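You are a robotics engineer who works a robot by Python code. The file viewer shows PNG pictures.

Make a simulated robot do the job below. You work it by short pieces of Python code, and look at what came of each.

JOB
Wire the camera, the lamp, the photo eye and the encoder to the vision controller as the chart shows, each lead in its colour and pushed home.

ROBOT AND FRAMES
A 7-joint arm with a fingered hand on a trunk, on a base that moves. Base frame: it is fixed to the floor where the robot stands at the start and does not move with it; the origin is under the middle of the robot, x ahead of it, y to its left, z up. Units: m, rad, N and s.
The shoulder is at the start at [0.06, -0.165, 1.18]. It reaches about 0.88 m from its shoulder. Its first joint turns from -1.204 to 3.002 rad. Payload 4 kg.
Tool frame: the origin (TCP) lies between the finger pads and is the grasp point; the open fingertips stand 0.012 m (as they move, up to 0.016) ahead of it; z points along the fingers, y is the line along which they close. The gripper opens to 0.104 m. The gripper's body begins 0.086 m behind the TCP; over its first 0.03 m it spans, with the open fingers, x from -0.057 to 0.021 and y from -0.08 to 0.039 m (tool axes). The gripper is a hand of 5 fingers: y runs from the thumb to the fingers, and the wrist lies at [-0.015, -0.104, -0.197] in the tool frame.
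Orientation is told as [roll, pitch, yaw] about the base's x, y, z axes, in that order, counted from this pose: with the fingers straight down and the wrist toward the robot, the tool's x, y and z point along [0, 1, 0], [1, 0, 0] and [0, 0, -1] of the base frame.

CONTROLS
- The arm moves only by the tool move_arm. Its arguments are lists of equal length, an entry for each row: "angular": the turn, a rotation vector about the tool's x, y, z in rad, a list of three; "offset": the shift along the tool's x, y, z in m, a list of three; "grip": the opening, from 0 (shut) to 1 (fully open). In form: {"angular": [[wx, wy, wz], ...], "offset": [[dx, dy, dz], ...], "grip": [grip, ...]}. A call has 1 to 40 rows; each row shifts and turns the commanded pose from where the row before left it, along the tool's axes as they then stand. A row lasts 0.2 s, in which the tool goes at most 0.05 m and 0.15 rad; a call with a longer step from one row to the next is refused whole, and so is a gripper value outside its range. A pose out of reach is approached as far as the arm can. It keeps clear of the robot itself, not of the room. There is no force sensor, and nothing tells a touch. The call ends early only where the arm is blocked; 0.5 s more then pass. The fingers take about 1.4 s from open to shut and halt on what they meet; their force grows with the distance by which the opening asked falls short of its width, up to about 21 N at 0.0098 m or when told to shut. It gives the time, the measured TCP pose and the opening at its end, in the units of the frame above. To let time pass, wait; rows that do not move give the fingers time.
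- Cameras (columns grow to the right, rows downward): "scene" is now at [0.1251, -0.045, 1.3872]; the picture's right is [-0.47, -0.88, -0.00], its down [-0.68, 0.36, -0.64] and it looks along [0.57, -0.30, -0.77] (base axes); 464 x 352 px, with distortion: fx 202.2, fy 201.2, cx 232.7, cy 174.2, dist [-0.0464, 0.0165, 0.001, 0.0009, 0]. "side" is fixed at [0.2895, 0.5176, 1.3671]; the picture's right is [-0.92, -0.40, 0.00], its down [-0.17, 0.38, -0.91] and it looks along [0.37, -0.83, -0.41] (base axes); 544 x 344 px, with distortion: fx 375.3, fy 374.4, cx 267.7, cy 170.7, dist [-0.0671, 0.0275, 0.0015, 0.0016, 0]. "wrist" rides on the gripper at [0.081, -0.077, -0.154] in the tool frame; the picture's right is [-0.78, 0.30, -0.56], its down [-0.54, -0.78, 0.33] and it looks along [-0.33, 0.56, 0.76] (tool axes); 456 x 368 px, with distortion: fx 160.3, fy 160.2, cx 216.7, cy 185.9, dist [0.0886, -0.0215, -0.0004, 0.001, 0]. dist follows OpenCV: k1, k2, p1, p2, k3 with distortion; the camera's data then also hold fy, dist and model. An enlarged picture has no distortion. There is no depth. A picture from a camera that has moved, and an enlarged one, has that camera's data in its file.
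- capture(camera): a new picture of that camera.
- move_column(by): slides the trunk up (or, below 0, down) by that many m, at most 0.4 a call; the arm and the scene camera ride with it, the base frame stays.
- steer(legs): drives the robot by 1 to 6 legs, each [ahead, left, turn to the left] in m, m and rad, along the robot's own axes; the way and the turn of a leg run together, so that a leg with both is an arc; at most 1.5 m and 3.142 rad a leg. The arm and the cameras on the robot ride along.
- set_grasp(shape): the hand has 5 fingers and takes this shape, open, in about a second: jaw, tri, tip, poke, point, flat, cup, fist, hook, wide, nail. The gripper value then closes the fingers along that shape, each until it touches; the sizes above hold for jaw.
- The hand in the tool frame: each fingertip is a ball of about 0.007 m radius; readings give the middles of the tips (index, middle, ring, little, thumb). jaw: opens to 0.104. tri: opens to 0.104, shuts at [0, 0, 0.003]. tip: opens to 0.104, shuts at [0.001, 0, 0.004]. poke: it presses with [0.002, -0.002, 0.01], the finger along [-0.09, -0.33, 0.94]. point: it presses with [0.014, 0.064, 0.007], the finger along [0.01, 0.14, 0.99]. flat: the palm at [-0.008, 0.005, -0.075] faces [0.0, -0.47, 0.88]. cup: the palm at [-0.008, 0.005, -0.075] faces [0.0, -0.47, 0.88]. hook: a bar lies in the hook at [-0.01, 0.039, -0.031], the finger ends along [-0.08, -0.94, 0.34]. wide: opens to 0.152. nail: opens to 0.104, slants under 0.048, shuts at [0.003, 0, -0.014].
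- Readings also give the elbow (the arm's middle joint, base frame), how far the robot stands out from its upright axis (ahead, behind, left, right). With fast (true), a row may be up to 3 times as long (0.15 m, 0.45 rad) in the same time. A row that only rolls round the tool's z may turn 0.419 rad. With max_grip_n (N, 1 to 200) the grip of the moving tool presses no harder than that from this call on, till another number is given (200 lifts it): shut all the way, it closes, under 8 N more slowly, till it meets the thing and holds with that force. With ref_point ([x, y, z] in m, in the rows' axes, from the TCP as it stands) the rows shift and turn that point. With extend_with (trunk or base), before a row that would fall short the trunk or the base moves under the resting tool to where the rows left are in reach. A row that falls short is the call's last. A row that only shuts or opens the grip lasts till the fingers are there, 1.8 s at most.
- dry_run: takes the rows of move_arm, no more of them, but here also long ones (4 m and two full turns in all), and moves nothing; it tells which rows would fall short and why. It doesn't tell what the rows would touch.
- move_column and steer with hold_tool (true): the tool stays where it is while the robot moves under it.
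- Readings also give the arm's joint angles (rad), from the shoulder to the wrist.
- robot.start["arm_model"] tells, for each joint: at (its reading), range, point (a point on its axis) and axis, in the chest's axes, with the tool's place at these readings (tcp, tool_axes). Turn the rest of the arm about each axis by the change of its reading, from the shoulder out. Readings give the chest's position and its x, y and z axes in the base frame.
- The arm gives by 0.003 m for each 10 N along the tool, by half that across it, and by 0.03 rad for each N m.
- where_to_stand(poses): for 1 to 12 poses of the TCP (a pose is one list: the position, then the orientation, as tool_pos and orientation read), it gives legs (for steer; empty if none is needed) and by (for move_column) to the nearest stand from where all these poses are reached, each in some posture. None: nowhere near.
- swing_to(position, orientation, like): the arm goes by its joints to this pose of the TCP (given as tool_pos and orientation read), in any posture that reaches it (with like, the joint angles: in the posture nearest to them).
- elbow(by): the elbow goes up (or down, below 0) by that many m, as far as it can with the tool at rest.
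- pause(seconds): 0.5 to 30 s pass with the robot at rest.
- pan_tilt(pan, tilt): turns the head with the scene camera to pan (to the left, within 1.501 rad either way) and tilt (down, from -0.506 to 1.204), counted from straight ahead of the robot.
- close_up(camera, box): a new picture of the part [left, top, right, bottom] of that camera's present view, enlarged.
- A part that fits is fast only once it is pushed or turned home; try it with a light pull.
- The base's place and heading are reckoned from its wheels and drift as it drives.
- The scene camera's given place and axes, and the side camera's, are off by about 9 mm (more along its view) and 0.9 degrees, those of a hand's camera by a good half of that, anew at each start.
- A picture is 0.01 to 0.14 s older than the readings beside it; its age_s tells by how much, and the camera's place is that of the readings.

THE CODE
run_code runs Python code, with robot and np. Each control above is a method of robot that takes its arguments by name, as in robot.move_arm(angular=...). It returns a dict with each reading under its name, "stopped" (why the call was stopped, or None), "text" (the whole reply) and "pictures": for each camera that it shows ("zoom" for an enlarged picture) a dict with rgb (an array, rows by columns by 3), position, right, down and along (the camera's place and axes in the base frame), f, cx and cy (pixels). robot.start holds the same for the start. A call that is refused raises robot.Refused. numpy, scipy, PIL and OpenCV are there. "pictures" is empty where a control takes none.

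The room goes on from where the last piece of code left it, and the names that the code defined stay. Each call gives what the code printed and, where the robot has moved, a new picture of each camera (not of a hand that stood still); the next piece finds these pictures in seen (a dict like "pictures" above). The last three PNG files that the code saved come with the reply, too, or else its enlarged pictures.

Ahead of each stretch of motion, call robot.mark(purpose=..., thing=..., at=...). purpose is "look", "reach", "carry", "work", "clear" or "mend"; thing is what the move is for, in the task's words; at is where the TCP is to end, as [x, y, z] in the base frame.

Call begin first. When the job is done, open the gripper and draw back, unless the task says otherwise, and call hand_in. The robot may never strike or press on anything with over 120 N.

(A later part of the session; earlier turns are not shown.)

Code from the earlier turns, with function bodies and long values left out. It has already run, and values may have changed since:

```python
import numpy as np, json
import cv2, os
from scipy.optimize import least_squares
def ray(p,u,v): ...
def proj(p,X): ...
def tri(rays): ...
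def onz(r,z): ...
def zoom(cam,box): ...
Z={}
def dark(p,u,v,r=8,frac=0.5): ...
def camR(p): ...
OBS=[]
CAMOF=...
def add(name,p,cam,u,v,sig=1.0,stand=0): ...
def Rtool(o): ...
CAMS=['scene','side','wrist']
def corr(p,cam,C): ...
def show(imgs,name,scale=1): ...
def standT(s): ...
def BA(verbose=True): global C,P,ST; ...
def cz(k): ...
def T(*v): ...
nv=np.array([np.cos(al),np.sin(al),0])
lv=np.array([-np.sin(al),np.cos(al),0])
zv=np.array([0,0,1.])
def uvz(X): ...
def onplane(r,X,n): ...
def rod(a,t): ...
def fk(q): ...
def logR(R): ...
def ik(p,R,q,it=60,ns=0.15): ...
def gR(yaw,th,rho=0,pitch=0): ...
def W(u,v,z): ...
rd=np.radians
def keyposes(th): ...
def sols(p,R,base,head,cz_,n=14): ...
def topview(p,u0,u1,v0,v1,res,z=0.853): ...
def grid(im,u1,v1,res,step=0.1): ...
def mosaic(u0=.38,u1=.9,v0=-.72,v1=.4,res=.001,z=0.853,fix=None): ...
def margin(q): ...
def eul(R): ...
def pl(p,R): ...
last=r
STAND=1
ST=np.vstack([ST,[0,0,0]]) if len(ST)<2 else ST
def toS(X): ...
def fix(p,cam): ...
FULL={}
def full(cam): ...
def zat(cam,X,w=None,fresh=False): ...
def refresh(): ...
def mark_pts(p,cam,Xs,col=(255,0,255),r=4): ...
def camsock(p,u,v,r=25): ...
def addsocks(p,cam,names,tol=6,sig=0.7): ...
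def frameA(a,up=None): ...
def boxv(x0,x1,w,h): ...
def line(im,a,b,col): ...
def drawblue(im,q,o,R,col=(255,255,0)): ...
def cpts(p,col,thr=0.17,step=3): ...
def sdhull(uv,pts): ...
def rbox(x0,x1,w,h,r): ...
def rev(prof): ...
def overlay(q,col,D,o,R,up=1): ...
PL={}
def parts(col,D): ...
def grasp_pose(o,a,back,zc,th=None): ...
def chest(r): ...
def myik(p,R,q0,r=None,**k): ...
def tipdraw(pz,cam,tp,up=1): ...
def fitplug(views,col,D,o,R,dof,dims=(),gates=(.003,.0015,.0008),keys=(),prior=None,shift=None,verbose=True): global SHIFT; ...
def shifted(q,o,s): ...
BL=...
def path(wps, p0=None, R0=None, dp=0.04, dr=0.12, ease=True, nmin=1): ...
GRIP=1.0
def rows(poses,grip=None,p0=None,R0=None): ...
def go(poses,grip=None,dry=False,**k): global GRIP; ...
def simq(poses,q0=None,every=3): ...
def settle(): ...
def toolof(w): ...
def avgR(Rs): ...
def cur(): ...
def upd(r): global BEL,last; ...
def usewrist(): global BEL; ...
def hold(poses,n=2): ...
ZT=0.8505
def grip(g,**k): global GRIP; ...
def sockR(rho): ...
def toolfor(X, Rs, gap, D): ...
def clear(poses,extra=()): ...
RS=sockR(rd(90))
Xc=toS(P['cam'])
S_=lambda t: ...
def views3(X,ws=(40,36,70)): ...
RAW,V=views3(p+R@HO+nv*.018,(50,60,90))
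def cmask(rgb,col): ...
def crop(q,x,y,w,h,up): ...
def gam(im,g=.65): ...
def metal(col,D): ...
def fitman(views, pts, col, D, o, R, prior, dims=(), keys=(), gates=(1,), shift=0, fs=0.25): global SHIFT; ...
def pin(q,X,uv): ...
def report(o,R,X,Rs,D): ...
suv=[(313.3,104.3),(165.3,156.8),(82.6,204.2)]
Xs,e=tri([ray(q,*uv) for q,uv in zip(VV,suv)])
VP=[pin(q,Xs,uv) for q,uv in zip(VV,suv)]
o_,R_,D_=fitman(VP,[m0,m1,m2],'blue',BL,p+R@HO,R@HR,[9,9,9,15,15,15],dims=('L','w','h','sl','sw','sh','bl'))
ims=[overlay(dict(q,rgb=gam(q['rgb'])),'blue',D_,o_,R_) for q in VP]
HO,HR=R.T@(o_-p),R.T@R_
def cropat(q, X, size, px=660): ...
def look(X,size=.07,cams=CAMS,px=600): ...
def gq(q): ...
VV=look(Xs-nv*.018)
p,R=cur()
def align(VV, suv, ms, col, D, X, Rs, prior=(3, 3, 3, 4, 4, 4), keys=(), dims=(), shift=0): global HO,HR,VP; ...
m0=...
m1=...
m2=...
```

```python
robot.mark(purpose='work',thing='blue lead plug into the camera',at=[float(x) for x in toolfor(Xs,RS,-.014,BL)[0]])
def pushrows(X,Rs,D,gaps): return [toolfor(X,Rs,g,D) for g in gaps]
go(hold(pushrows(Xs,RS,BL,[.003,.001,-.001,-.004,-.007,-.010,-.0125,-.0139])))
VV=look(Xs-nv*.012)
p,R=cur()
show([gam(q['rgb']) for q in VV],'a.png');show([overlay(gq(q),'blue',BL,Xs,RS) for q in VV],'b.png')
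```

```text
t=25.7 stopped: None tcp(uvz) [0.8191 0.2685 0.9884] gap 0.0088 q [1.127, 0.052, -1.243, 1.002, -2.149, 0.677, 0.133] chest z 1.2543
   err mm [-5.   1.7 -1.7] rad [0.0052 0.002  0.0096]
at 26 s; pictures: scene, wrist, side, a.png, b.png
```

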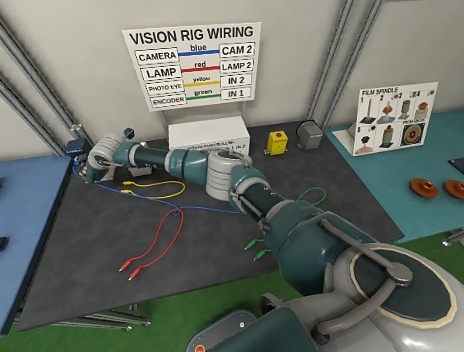

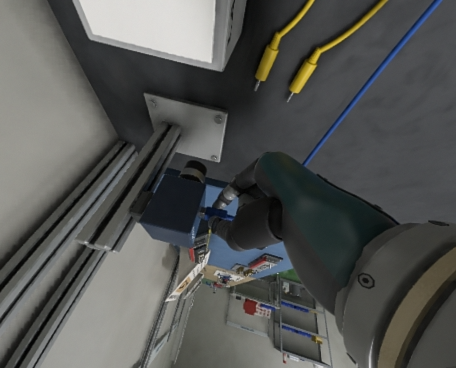

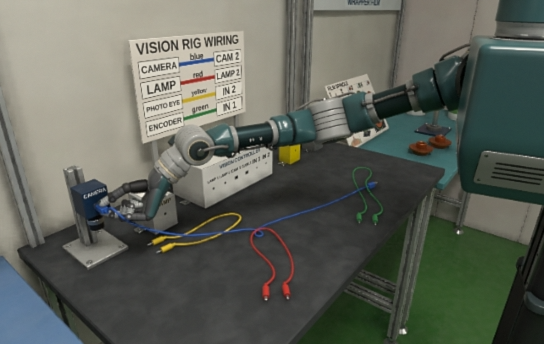

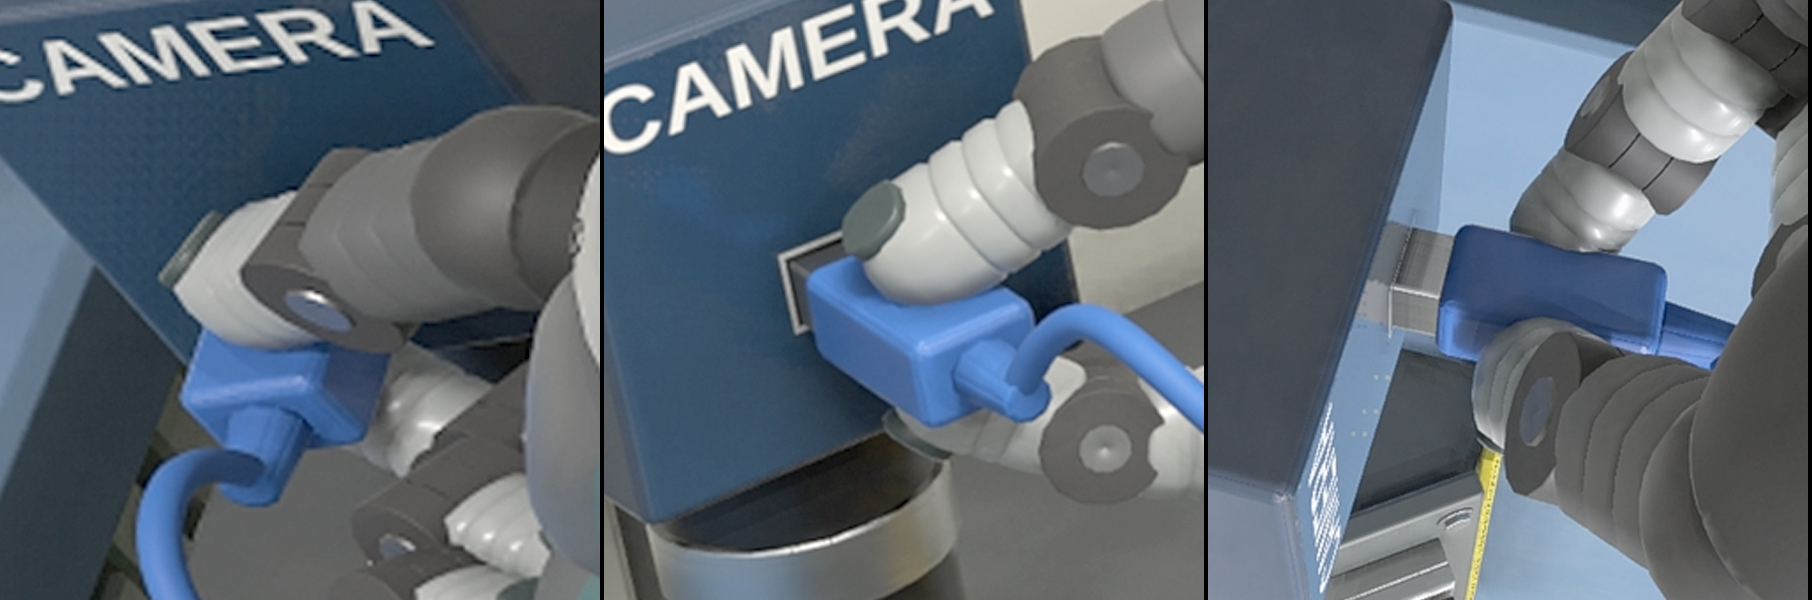

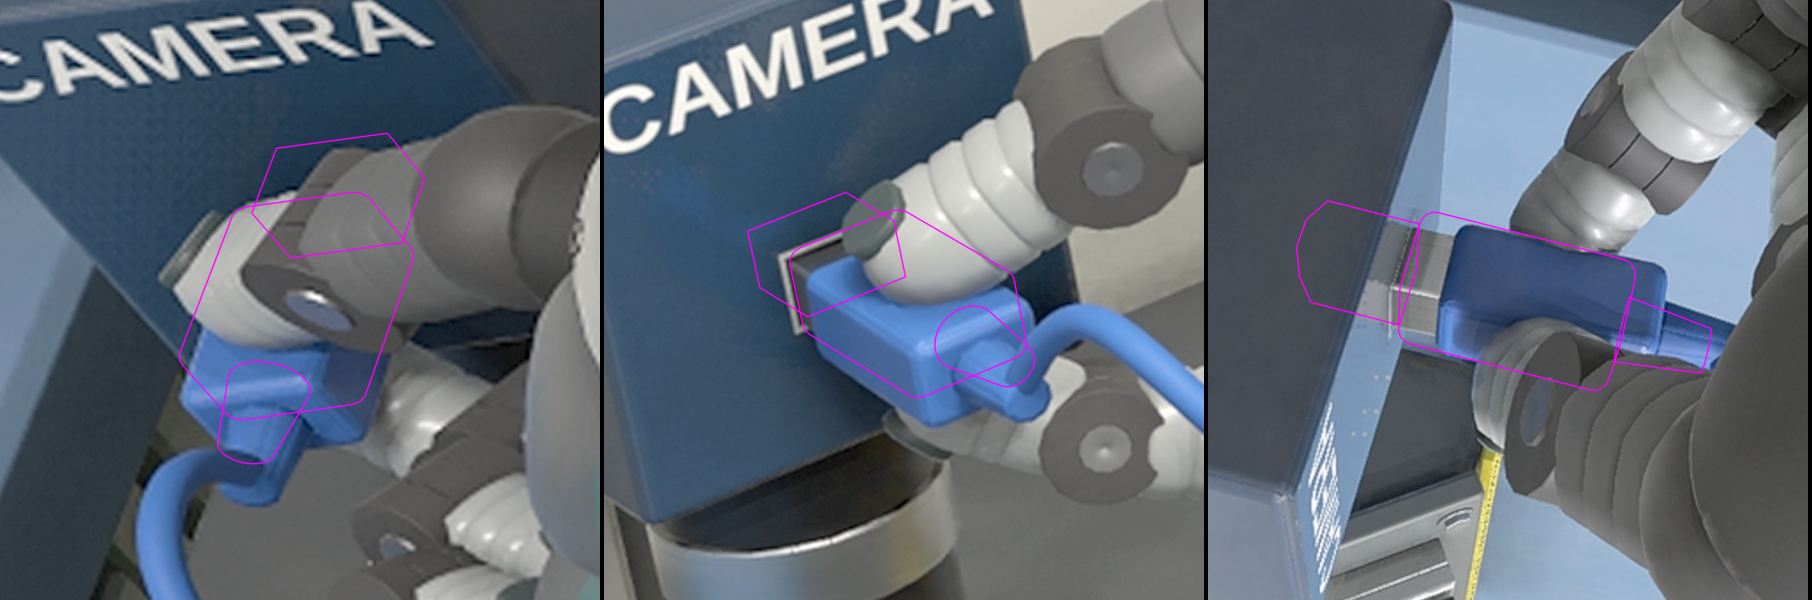

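```python
def nudge(steps,grip=None,n=2,**k):
    # steps: world-frame increments of the commanded pose
    global GRIP
    R=cur()[1];st=[np.asarray(s,float) for s in steps]+[np.zeros(3)]*n;g=GRIP if grip is None else grip
    g=list(g)+[g[-1]]*n if not np.isscalar(g) else [g]*len(st)
    r=robot.move_arm(angular=[[0,0,0]]*len(st),offset=[[float(x) for x in R.T@s] for s in st],grip=[float(x) for x in g],**k);GRIP=g[-1];upd(r);return r
V0=VV
nudge([nv*.0015,nv*.0015]);print(last['fingertips'][0],last['fingertips'][4],last['robot x, y, heading'])
VV=look(Xs-nv*.012);show([gam(q['rgb']) for q in VV],'a.png')
```

```text
t=26.6 stopped: None tcp(uvz) [0.8206 0.2689 0.9888] gap 0.0088 q [1.129, 0.049, -1.241, 0.988, -2.135, 0.675, 0.115] chest z 1.253
[0.0019, 0.0102, 0.0045] [-0.0019, -0.009, 0.0024] [0.1263, -0.1471, -0.003]
at 27 s; pictures: scene, wrist, side, a.png
```

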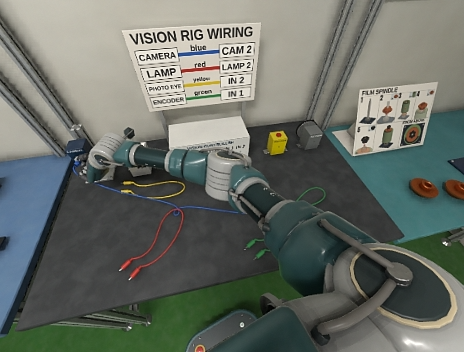

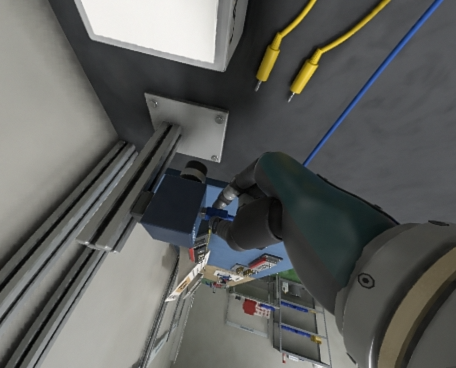

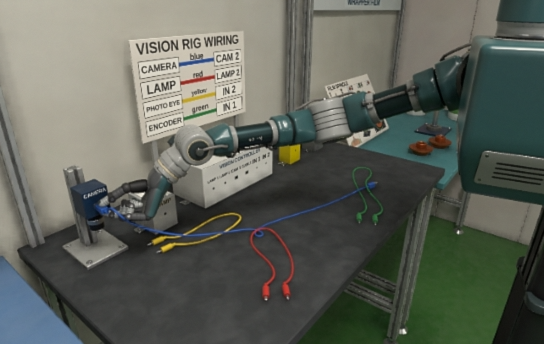

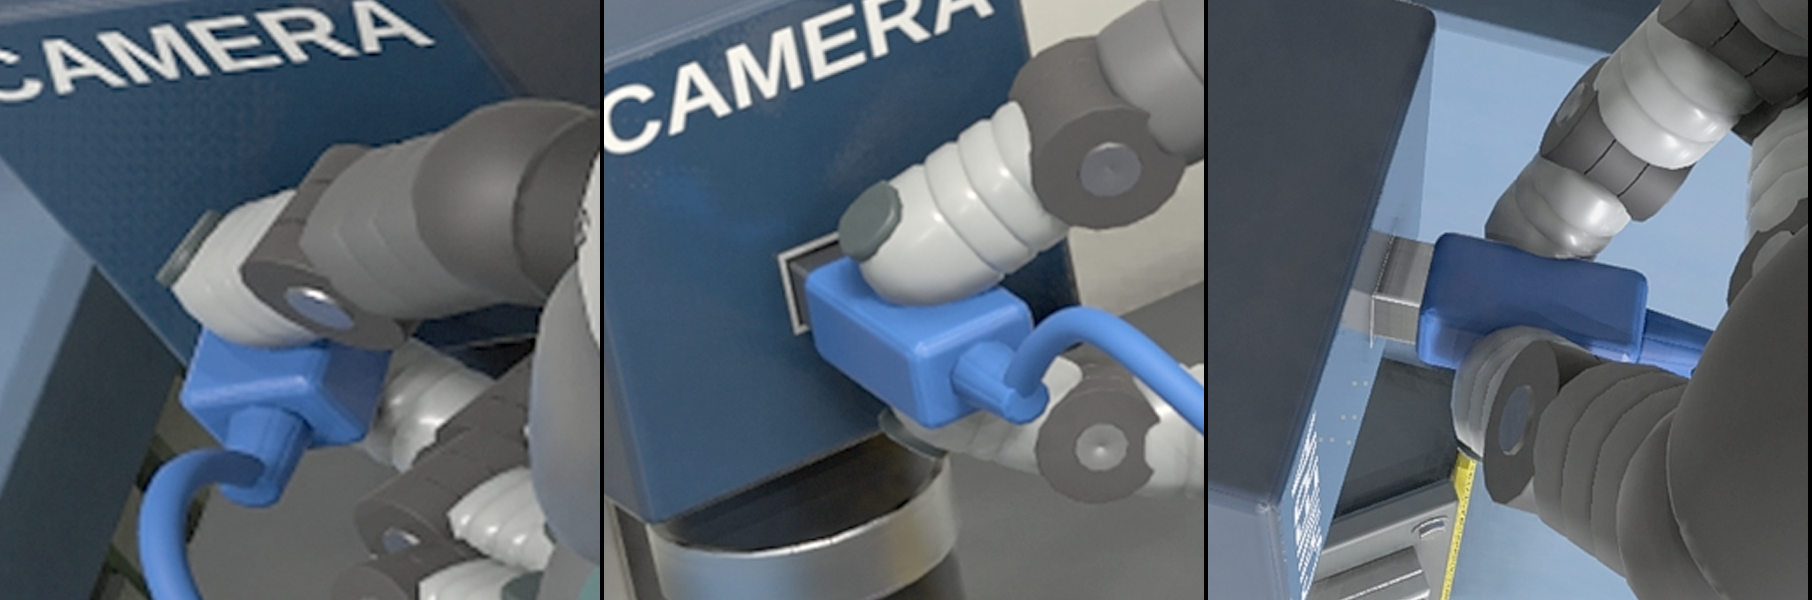

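```python
m0=[(200,335),(190,365),(183,392),(200,420),(217,443),(390,355),(378,395),(364,432),(350,443),(315,447),(222,485),(235,502),(260,503),(280,485),(300,450)]
m1=[(806,285),(811,320),(816,347),(850,375),(890,402),(930,427),(950,423),(975,412),(820,269),(848,258),(1005,284),(1028,302),(1000,412),(1025,421),(1046,402)]
m2=[(1448,233),(1480,240),(1630,268),(1646,282),(1645,305),(1437,240),(1416,348),(1425,362),(1450,368),(1660,315),(1710,333),(1655,363),(1690,372),(1400,237),(1425,242),(1385,335),(1410,341)]
sv=(HO.copy(),HR.copy())
# socket pins: side from its two left corners, scene from the offset seen before, wrist from the frame
q=VV[1];c=[Xs+lv*.0072+zv*.0053,Xs+lv*.0072-zv*.0053];d=np.mean([(778-604,256),(795-604,335)],0)-proj(q,np.array(c)).mean(0);print(d,proj(q,np.array(c)))
uv1=proj(q,Xs)[0]+d+[604,0]
print(proj(VV[2],np.array([Xs+lv*a*.0072+zv*b*.0053 for a in(1,-1) for b in(1,-1)]))+[1208,0])
o_,R_,_=align(VV,[None,uv1,None],[m0,m1,m2],'blue',BL,Xs,RS,shift=[1.5,0,1.5]);HO,HR=sv
```

```text
[-5.0504  3.8589] [[178.9268 251.9844]
 [196.1739 331.2977]]
[[1394.4162  339.5685]
 [1418.0885  260.9237]
 [1397.92    289.2252]
 [1423.0107  207.1073]]
fit [(15, 0.2), (15, 1.92), (17, 0.48)] sd [0.8  0.49 0.42 1.19 0.48 0.36] shift [[-0.8, 0.3], [0.0, 0.0], [-2.2, 2.9]]
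tip rel. socket (along,left,up) mm [ 9.3  -0.78 -0.94] axis yaw/pitch deg [-0.7  2.3] rot err [-2.1 -2.3 -0.7]
in hand [0.0122 0.0004 0.0066] was [0.0121 0.0003 0.0084] turned [-2.3 -1.4  2.4]
at 27 s; pictures: fit.png
```

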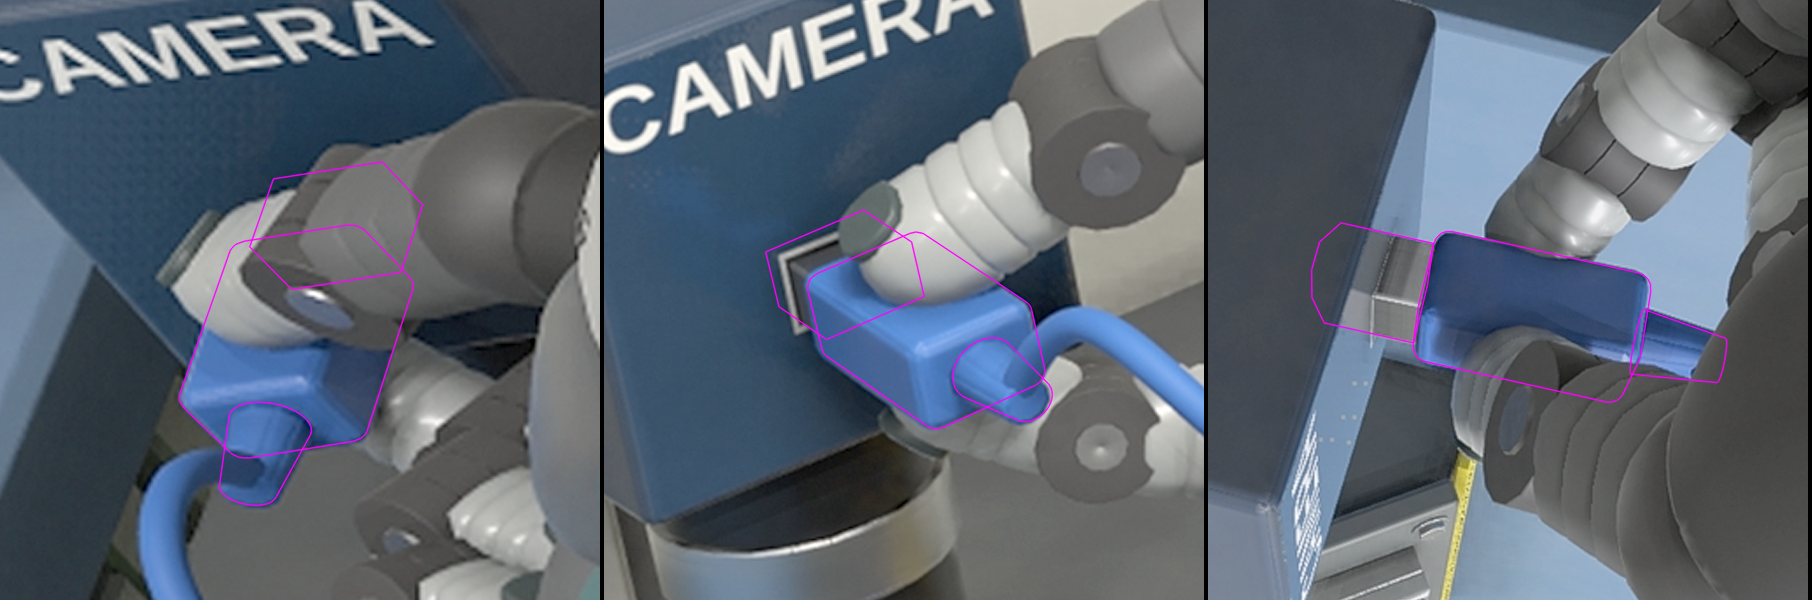

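```python
nudge([zv*.0007]*3);print(last['fingertips'][0],last['fingertips'][4])
VV=look(Xs-nv*.012);show([gam(q['rgb']) for q in VV],'a.png')
```

```text
t=27.7 stopped: None tcp(uvz) [0.8205 0.2691 0.9901] gap 0.0086 q [1.131, 0.049, -1.241, 0.991, -2.136, 0.681, 0.12] chest z 1.253
[0.0006, 0.0114, 0.0038] [-0.0019, -0.009, 0.0024]
at 28 s; pictures: scene, wrist, side, a.png
```

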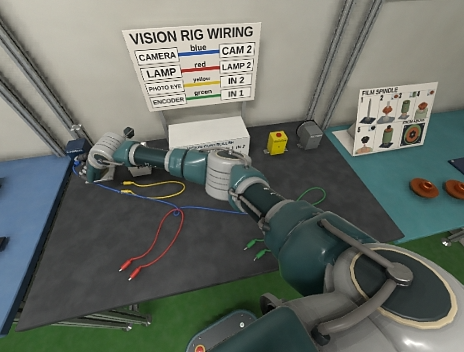

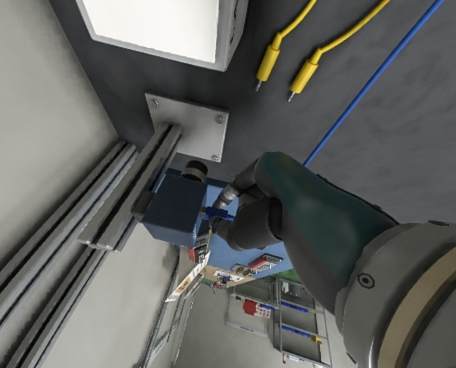

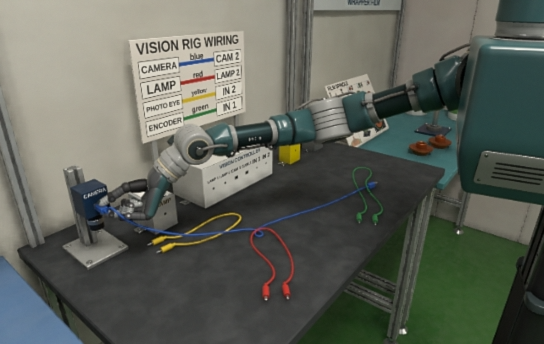

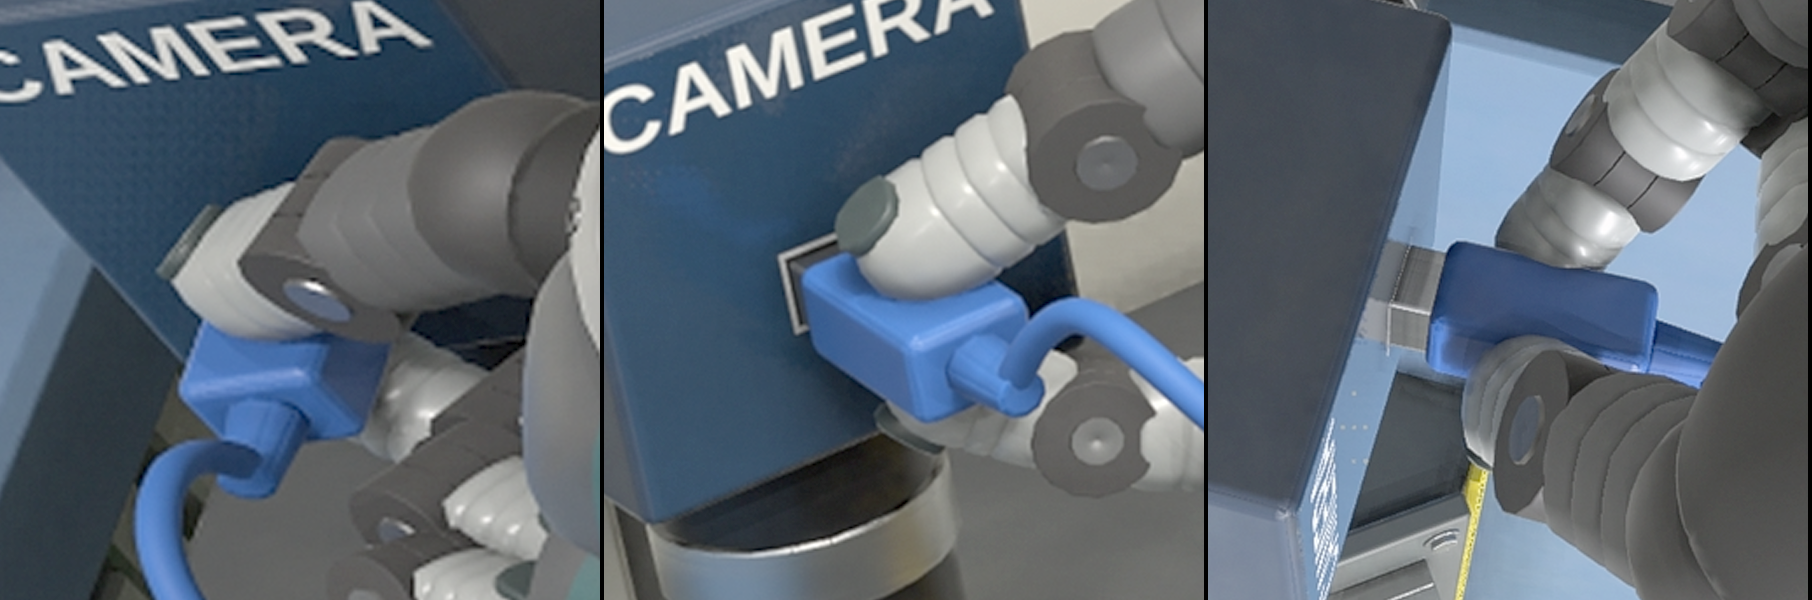

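```python
nudge([zv*.0007+nv*.0005]*3);print(last['fingertips'][0],last['fingertips'][4])
VV=look(Xs-nv*.012);show([gam(q['rgb']) for q in VV],'a.png')
```

```text
t=28.8 stopped: None tcp(uvz) [0.8218 0.2696 0.9894] gap 0.0085 q [1.134, 0.045, -1.239, 0.981, -2.126, 0.681, 0.11] chest z 1.253
[0.0006, 0.0114, 0.0038] [-0.0026, -0.0079, 0.0017]
at 29 s; pictures: scene, wrist, side, a.png
```

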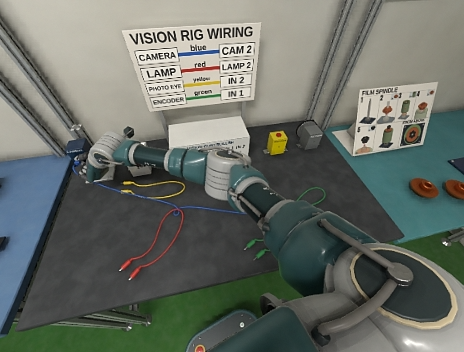

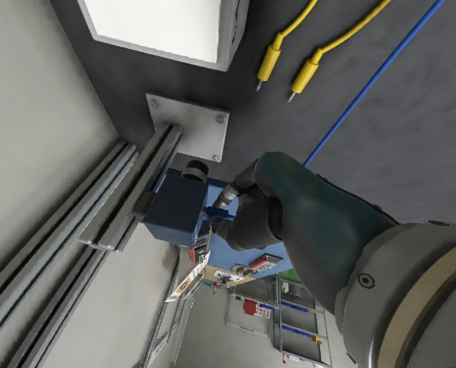

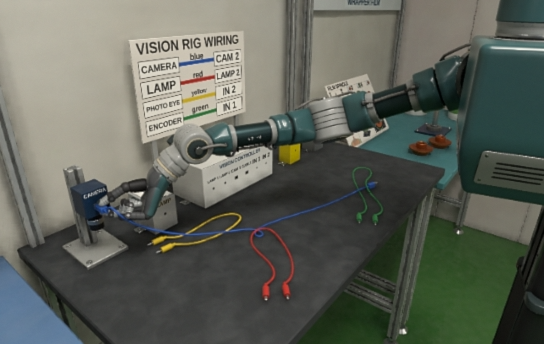

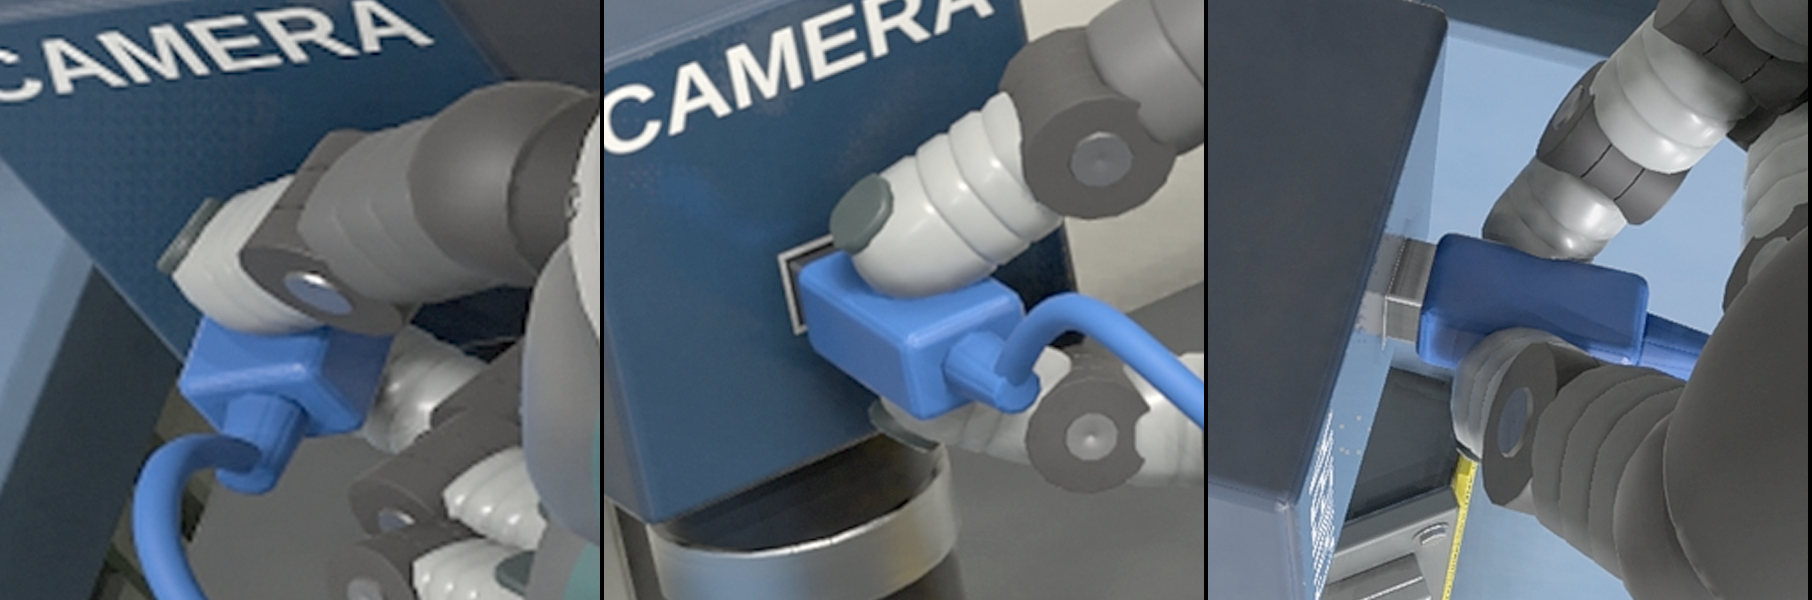

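```python
print(last['chest position'],last['chest axes'])
nudge([nv*.001]*3,n=3);print(last['fingertips'][0],last['fingertips'][4],last['chest position'],last['chest axes'])
VV=look(Xs-nv*.012);show([gam(q['rgb']) for q in VV],'a.png')
```

```text
[0.1288, -0.1476, 1.253] [[1.0, -0.0038, -0.001], [0.0038, 1.0, 0.0007], [0.001, -0.0007, 1.0]]
t=30.1 stopped: None tcp(uvz) [0.826  0.2681 0.9906] gap 0.0081 q [1.138, 0.042, -1.236, 0.967, -2.114, 0.679, 0.094] chest z 1.253
[0.0006, 0.0114, 0.0038] [-0.0025, -0.0084, 0.0021] [0.1294, -0.1476, 1.253] [[1.0, -0.0038, -0.0015], [0.0038, 1.0, 0.0007], [0.0015, -0.0007, 1.0]]
at 30 s; pictures: scene, wrist, side, a.png
```

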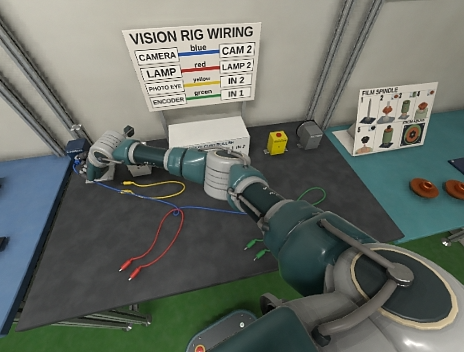

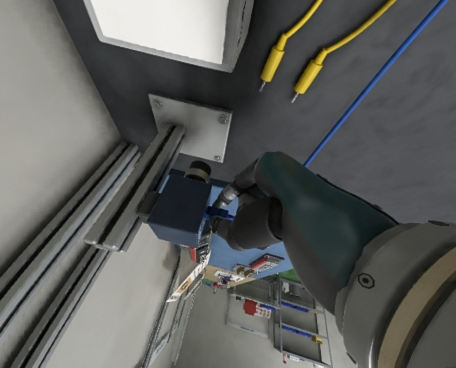

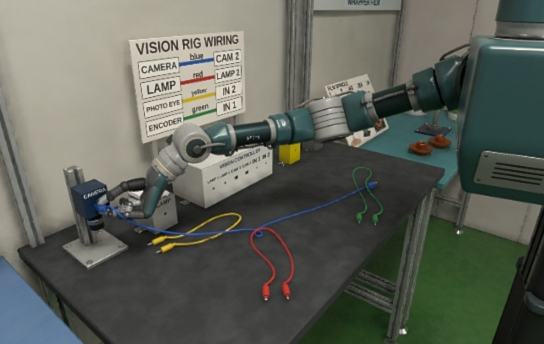

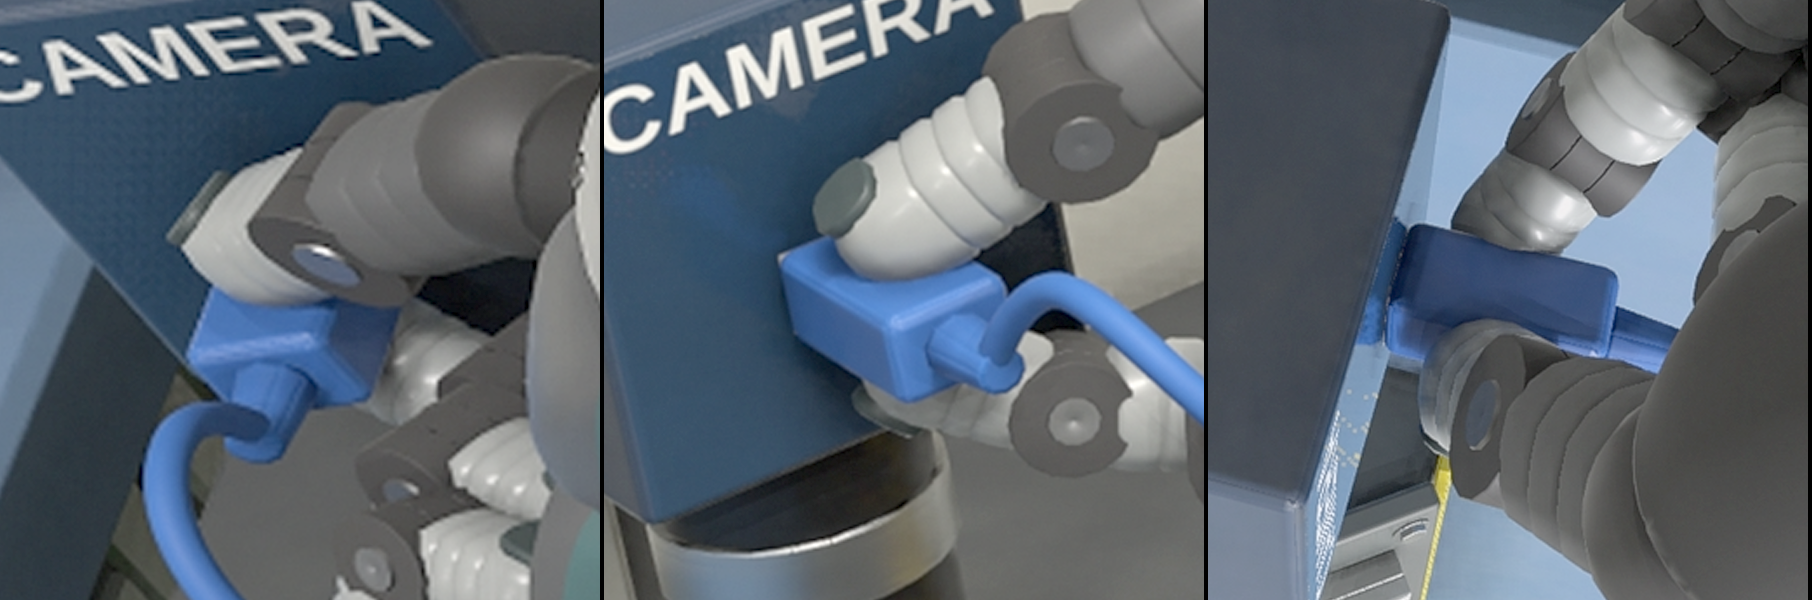

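```python
nudge([-nv*.004-zv*.0008,-nv*.0035-zv*.0007,-nv*.0025],n=2);print(last['fingertips'][0],last['fingertips'][4])
VV=look(Xs-nv*.012);show([gam(q['rgb']) for q in VV],'a.png')
```

```text
t=31.2 stopped: None tcp(uvz) [0.8234 0.2688 0.9916] gap 0.008 q [1.133, 0.056, -1.243, 1.011, -2.162, 0.684, 0.148] chest z 1.2531
[0.0006, 0.0114, 0.0038] [-0.001, -0.0085, 0.0026]
at 31 s; pictures: scene, wrist, side, a.png
```

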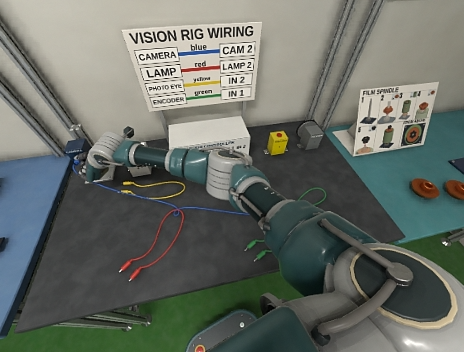

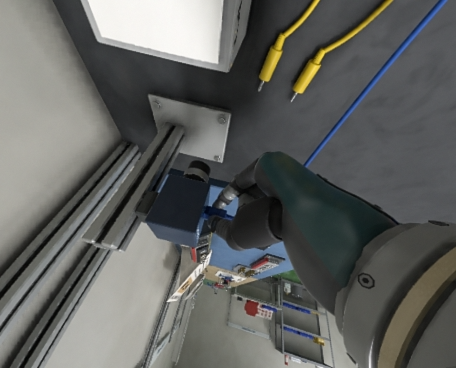

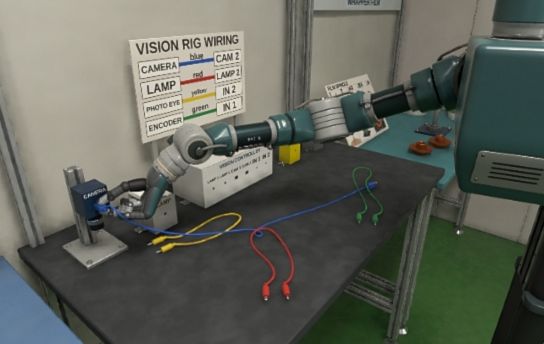

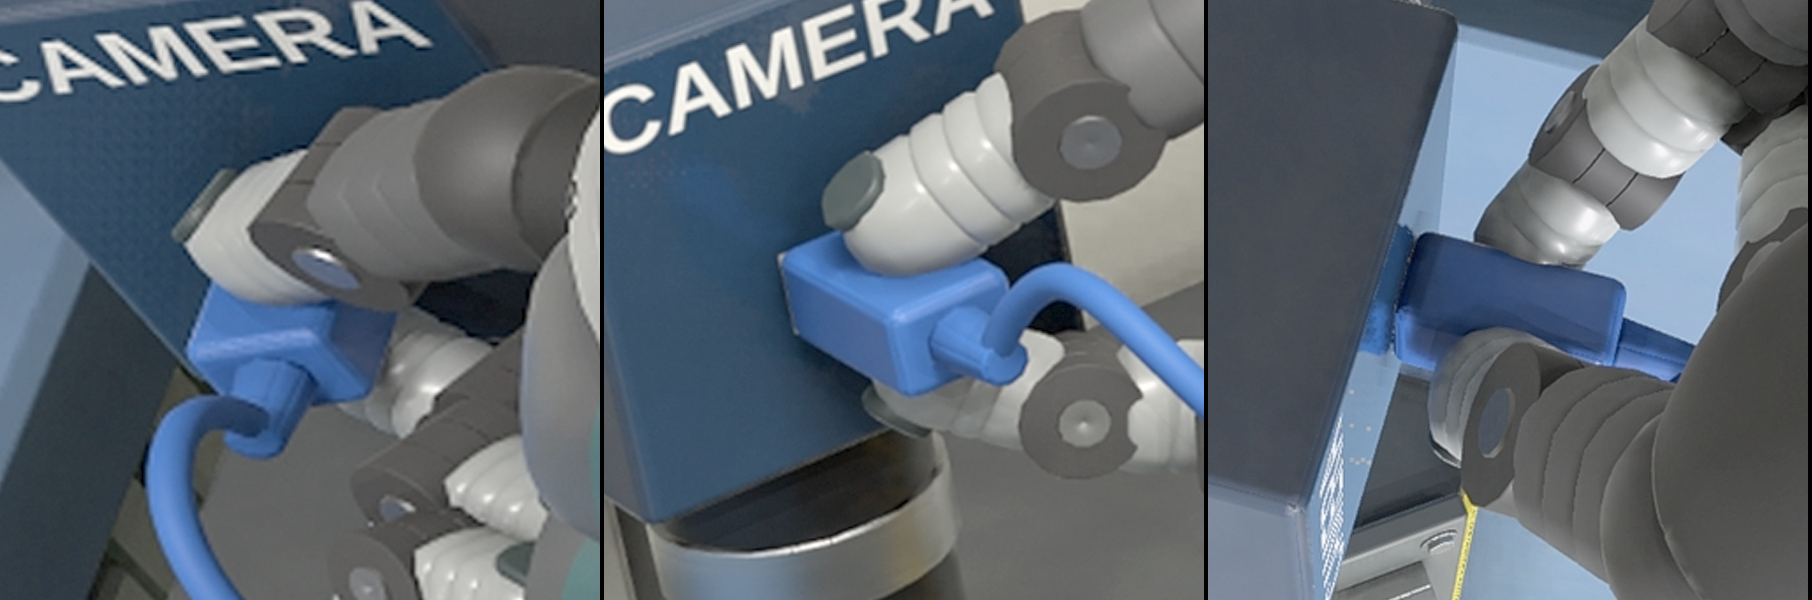

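```python
MASK={}
def old(k):
    q=corr(Z[k],CAMOF[k],C);R,t=standT(ST[STAND]);q['position']=R.T@(q['position']-t)
    for n in('right','down','along'): q[n]=R.T@q[n]
    return q
GR=dict(L=.026,r=.0062,bl=.009,pr=.00175,sl=.014)
zg=fix(zat('side',W(.45,-.23,.856),45),'side');zx=fix(zat('side',W(.53,-.42,.856),70),'side')
Vg=[old(6),old(10),zg]
for nm in('g1','g2'):
    tip=toS(P[nm+'tip']);a=np.array([np.cos(rd(103)),np.sin(rd(103)),0]);o=tip-a*.014;o[2]=ZT+.006
    pts=[cpts(q,'green') for q in Vg]
    o,R,D=fitman(Vg,pts,'green',GR,o,frameA(a),[4,4,1,0,2,15],dims=('L','r','bl'),gates=(.004,.002,.001,.0006),shift=.7)
    PL[nm]=(o,R);print(nm,uvz(o),'yaw',np.degrees(np.arctan2(R[1,0],R[0,0])),'pitch',np.degrees(R[2,0]),D)
    show([overlay(shifted(q,o,s),'green',D,o,R) for q,s in zip(Vg,SHIFT)],nm+'.png',1.2)
show([zx['rgb'],fix(zat('side',Xs-nv*.06-lv*.04,130),'side')['rgb']],'a.png',1.5)
```

```text
fit [(49, 0.24), (51, 0.26), (125, 0.24)] sd [0.91 0.41 0.68 0.6  0.24 0.35 0.04 0.4 ] shift [[-0.3, -0.1], [0.1, -0.1], [0.2, -0.1]]
g1 [ 0.4796 -0.2167  0.8575] yaw 103.0454049670797 pitch -0.36534924252787576 {'L': 0.0270199, 'r': 0.0061138, 'bl': 0.0099801, 'pr': 0.00175, 'sl': 0.014}
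fit [(52, 0.24), (51, 0.26), (125, 0.26)] sd [0.92 0.4  0.68 0.62 0.24 0.35 0.04 0.4 ] shift [[-0.3, -0.3], [0.1, -0.2], [0.2, 0.2]]
g2 [ 0.4445 -0.2359  0.8575] yaw 102.34636265291596 pitch -0.7640109119343951 {'L': 0.0267181, 'r': 0.0061511, 'bl': 0.0099146, 'pr': 0.00175, 'sl': 0.014}
at 31 s; pictures: g1.png, g2.png, a.png
```

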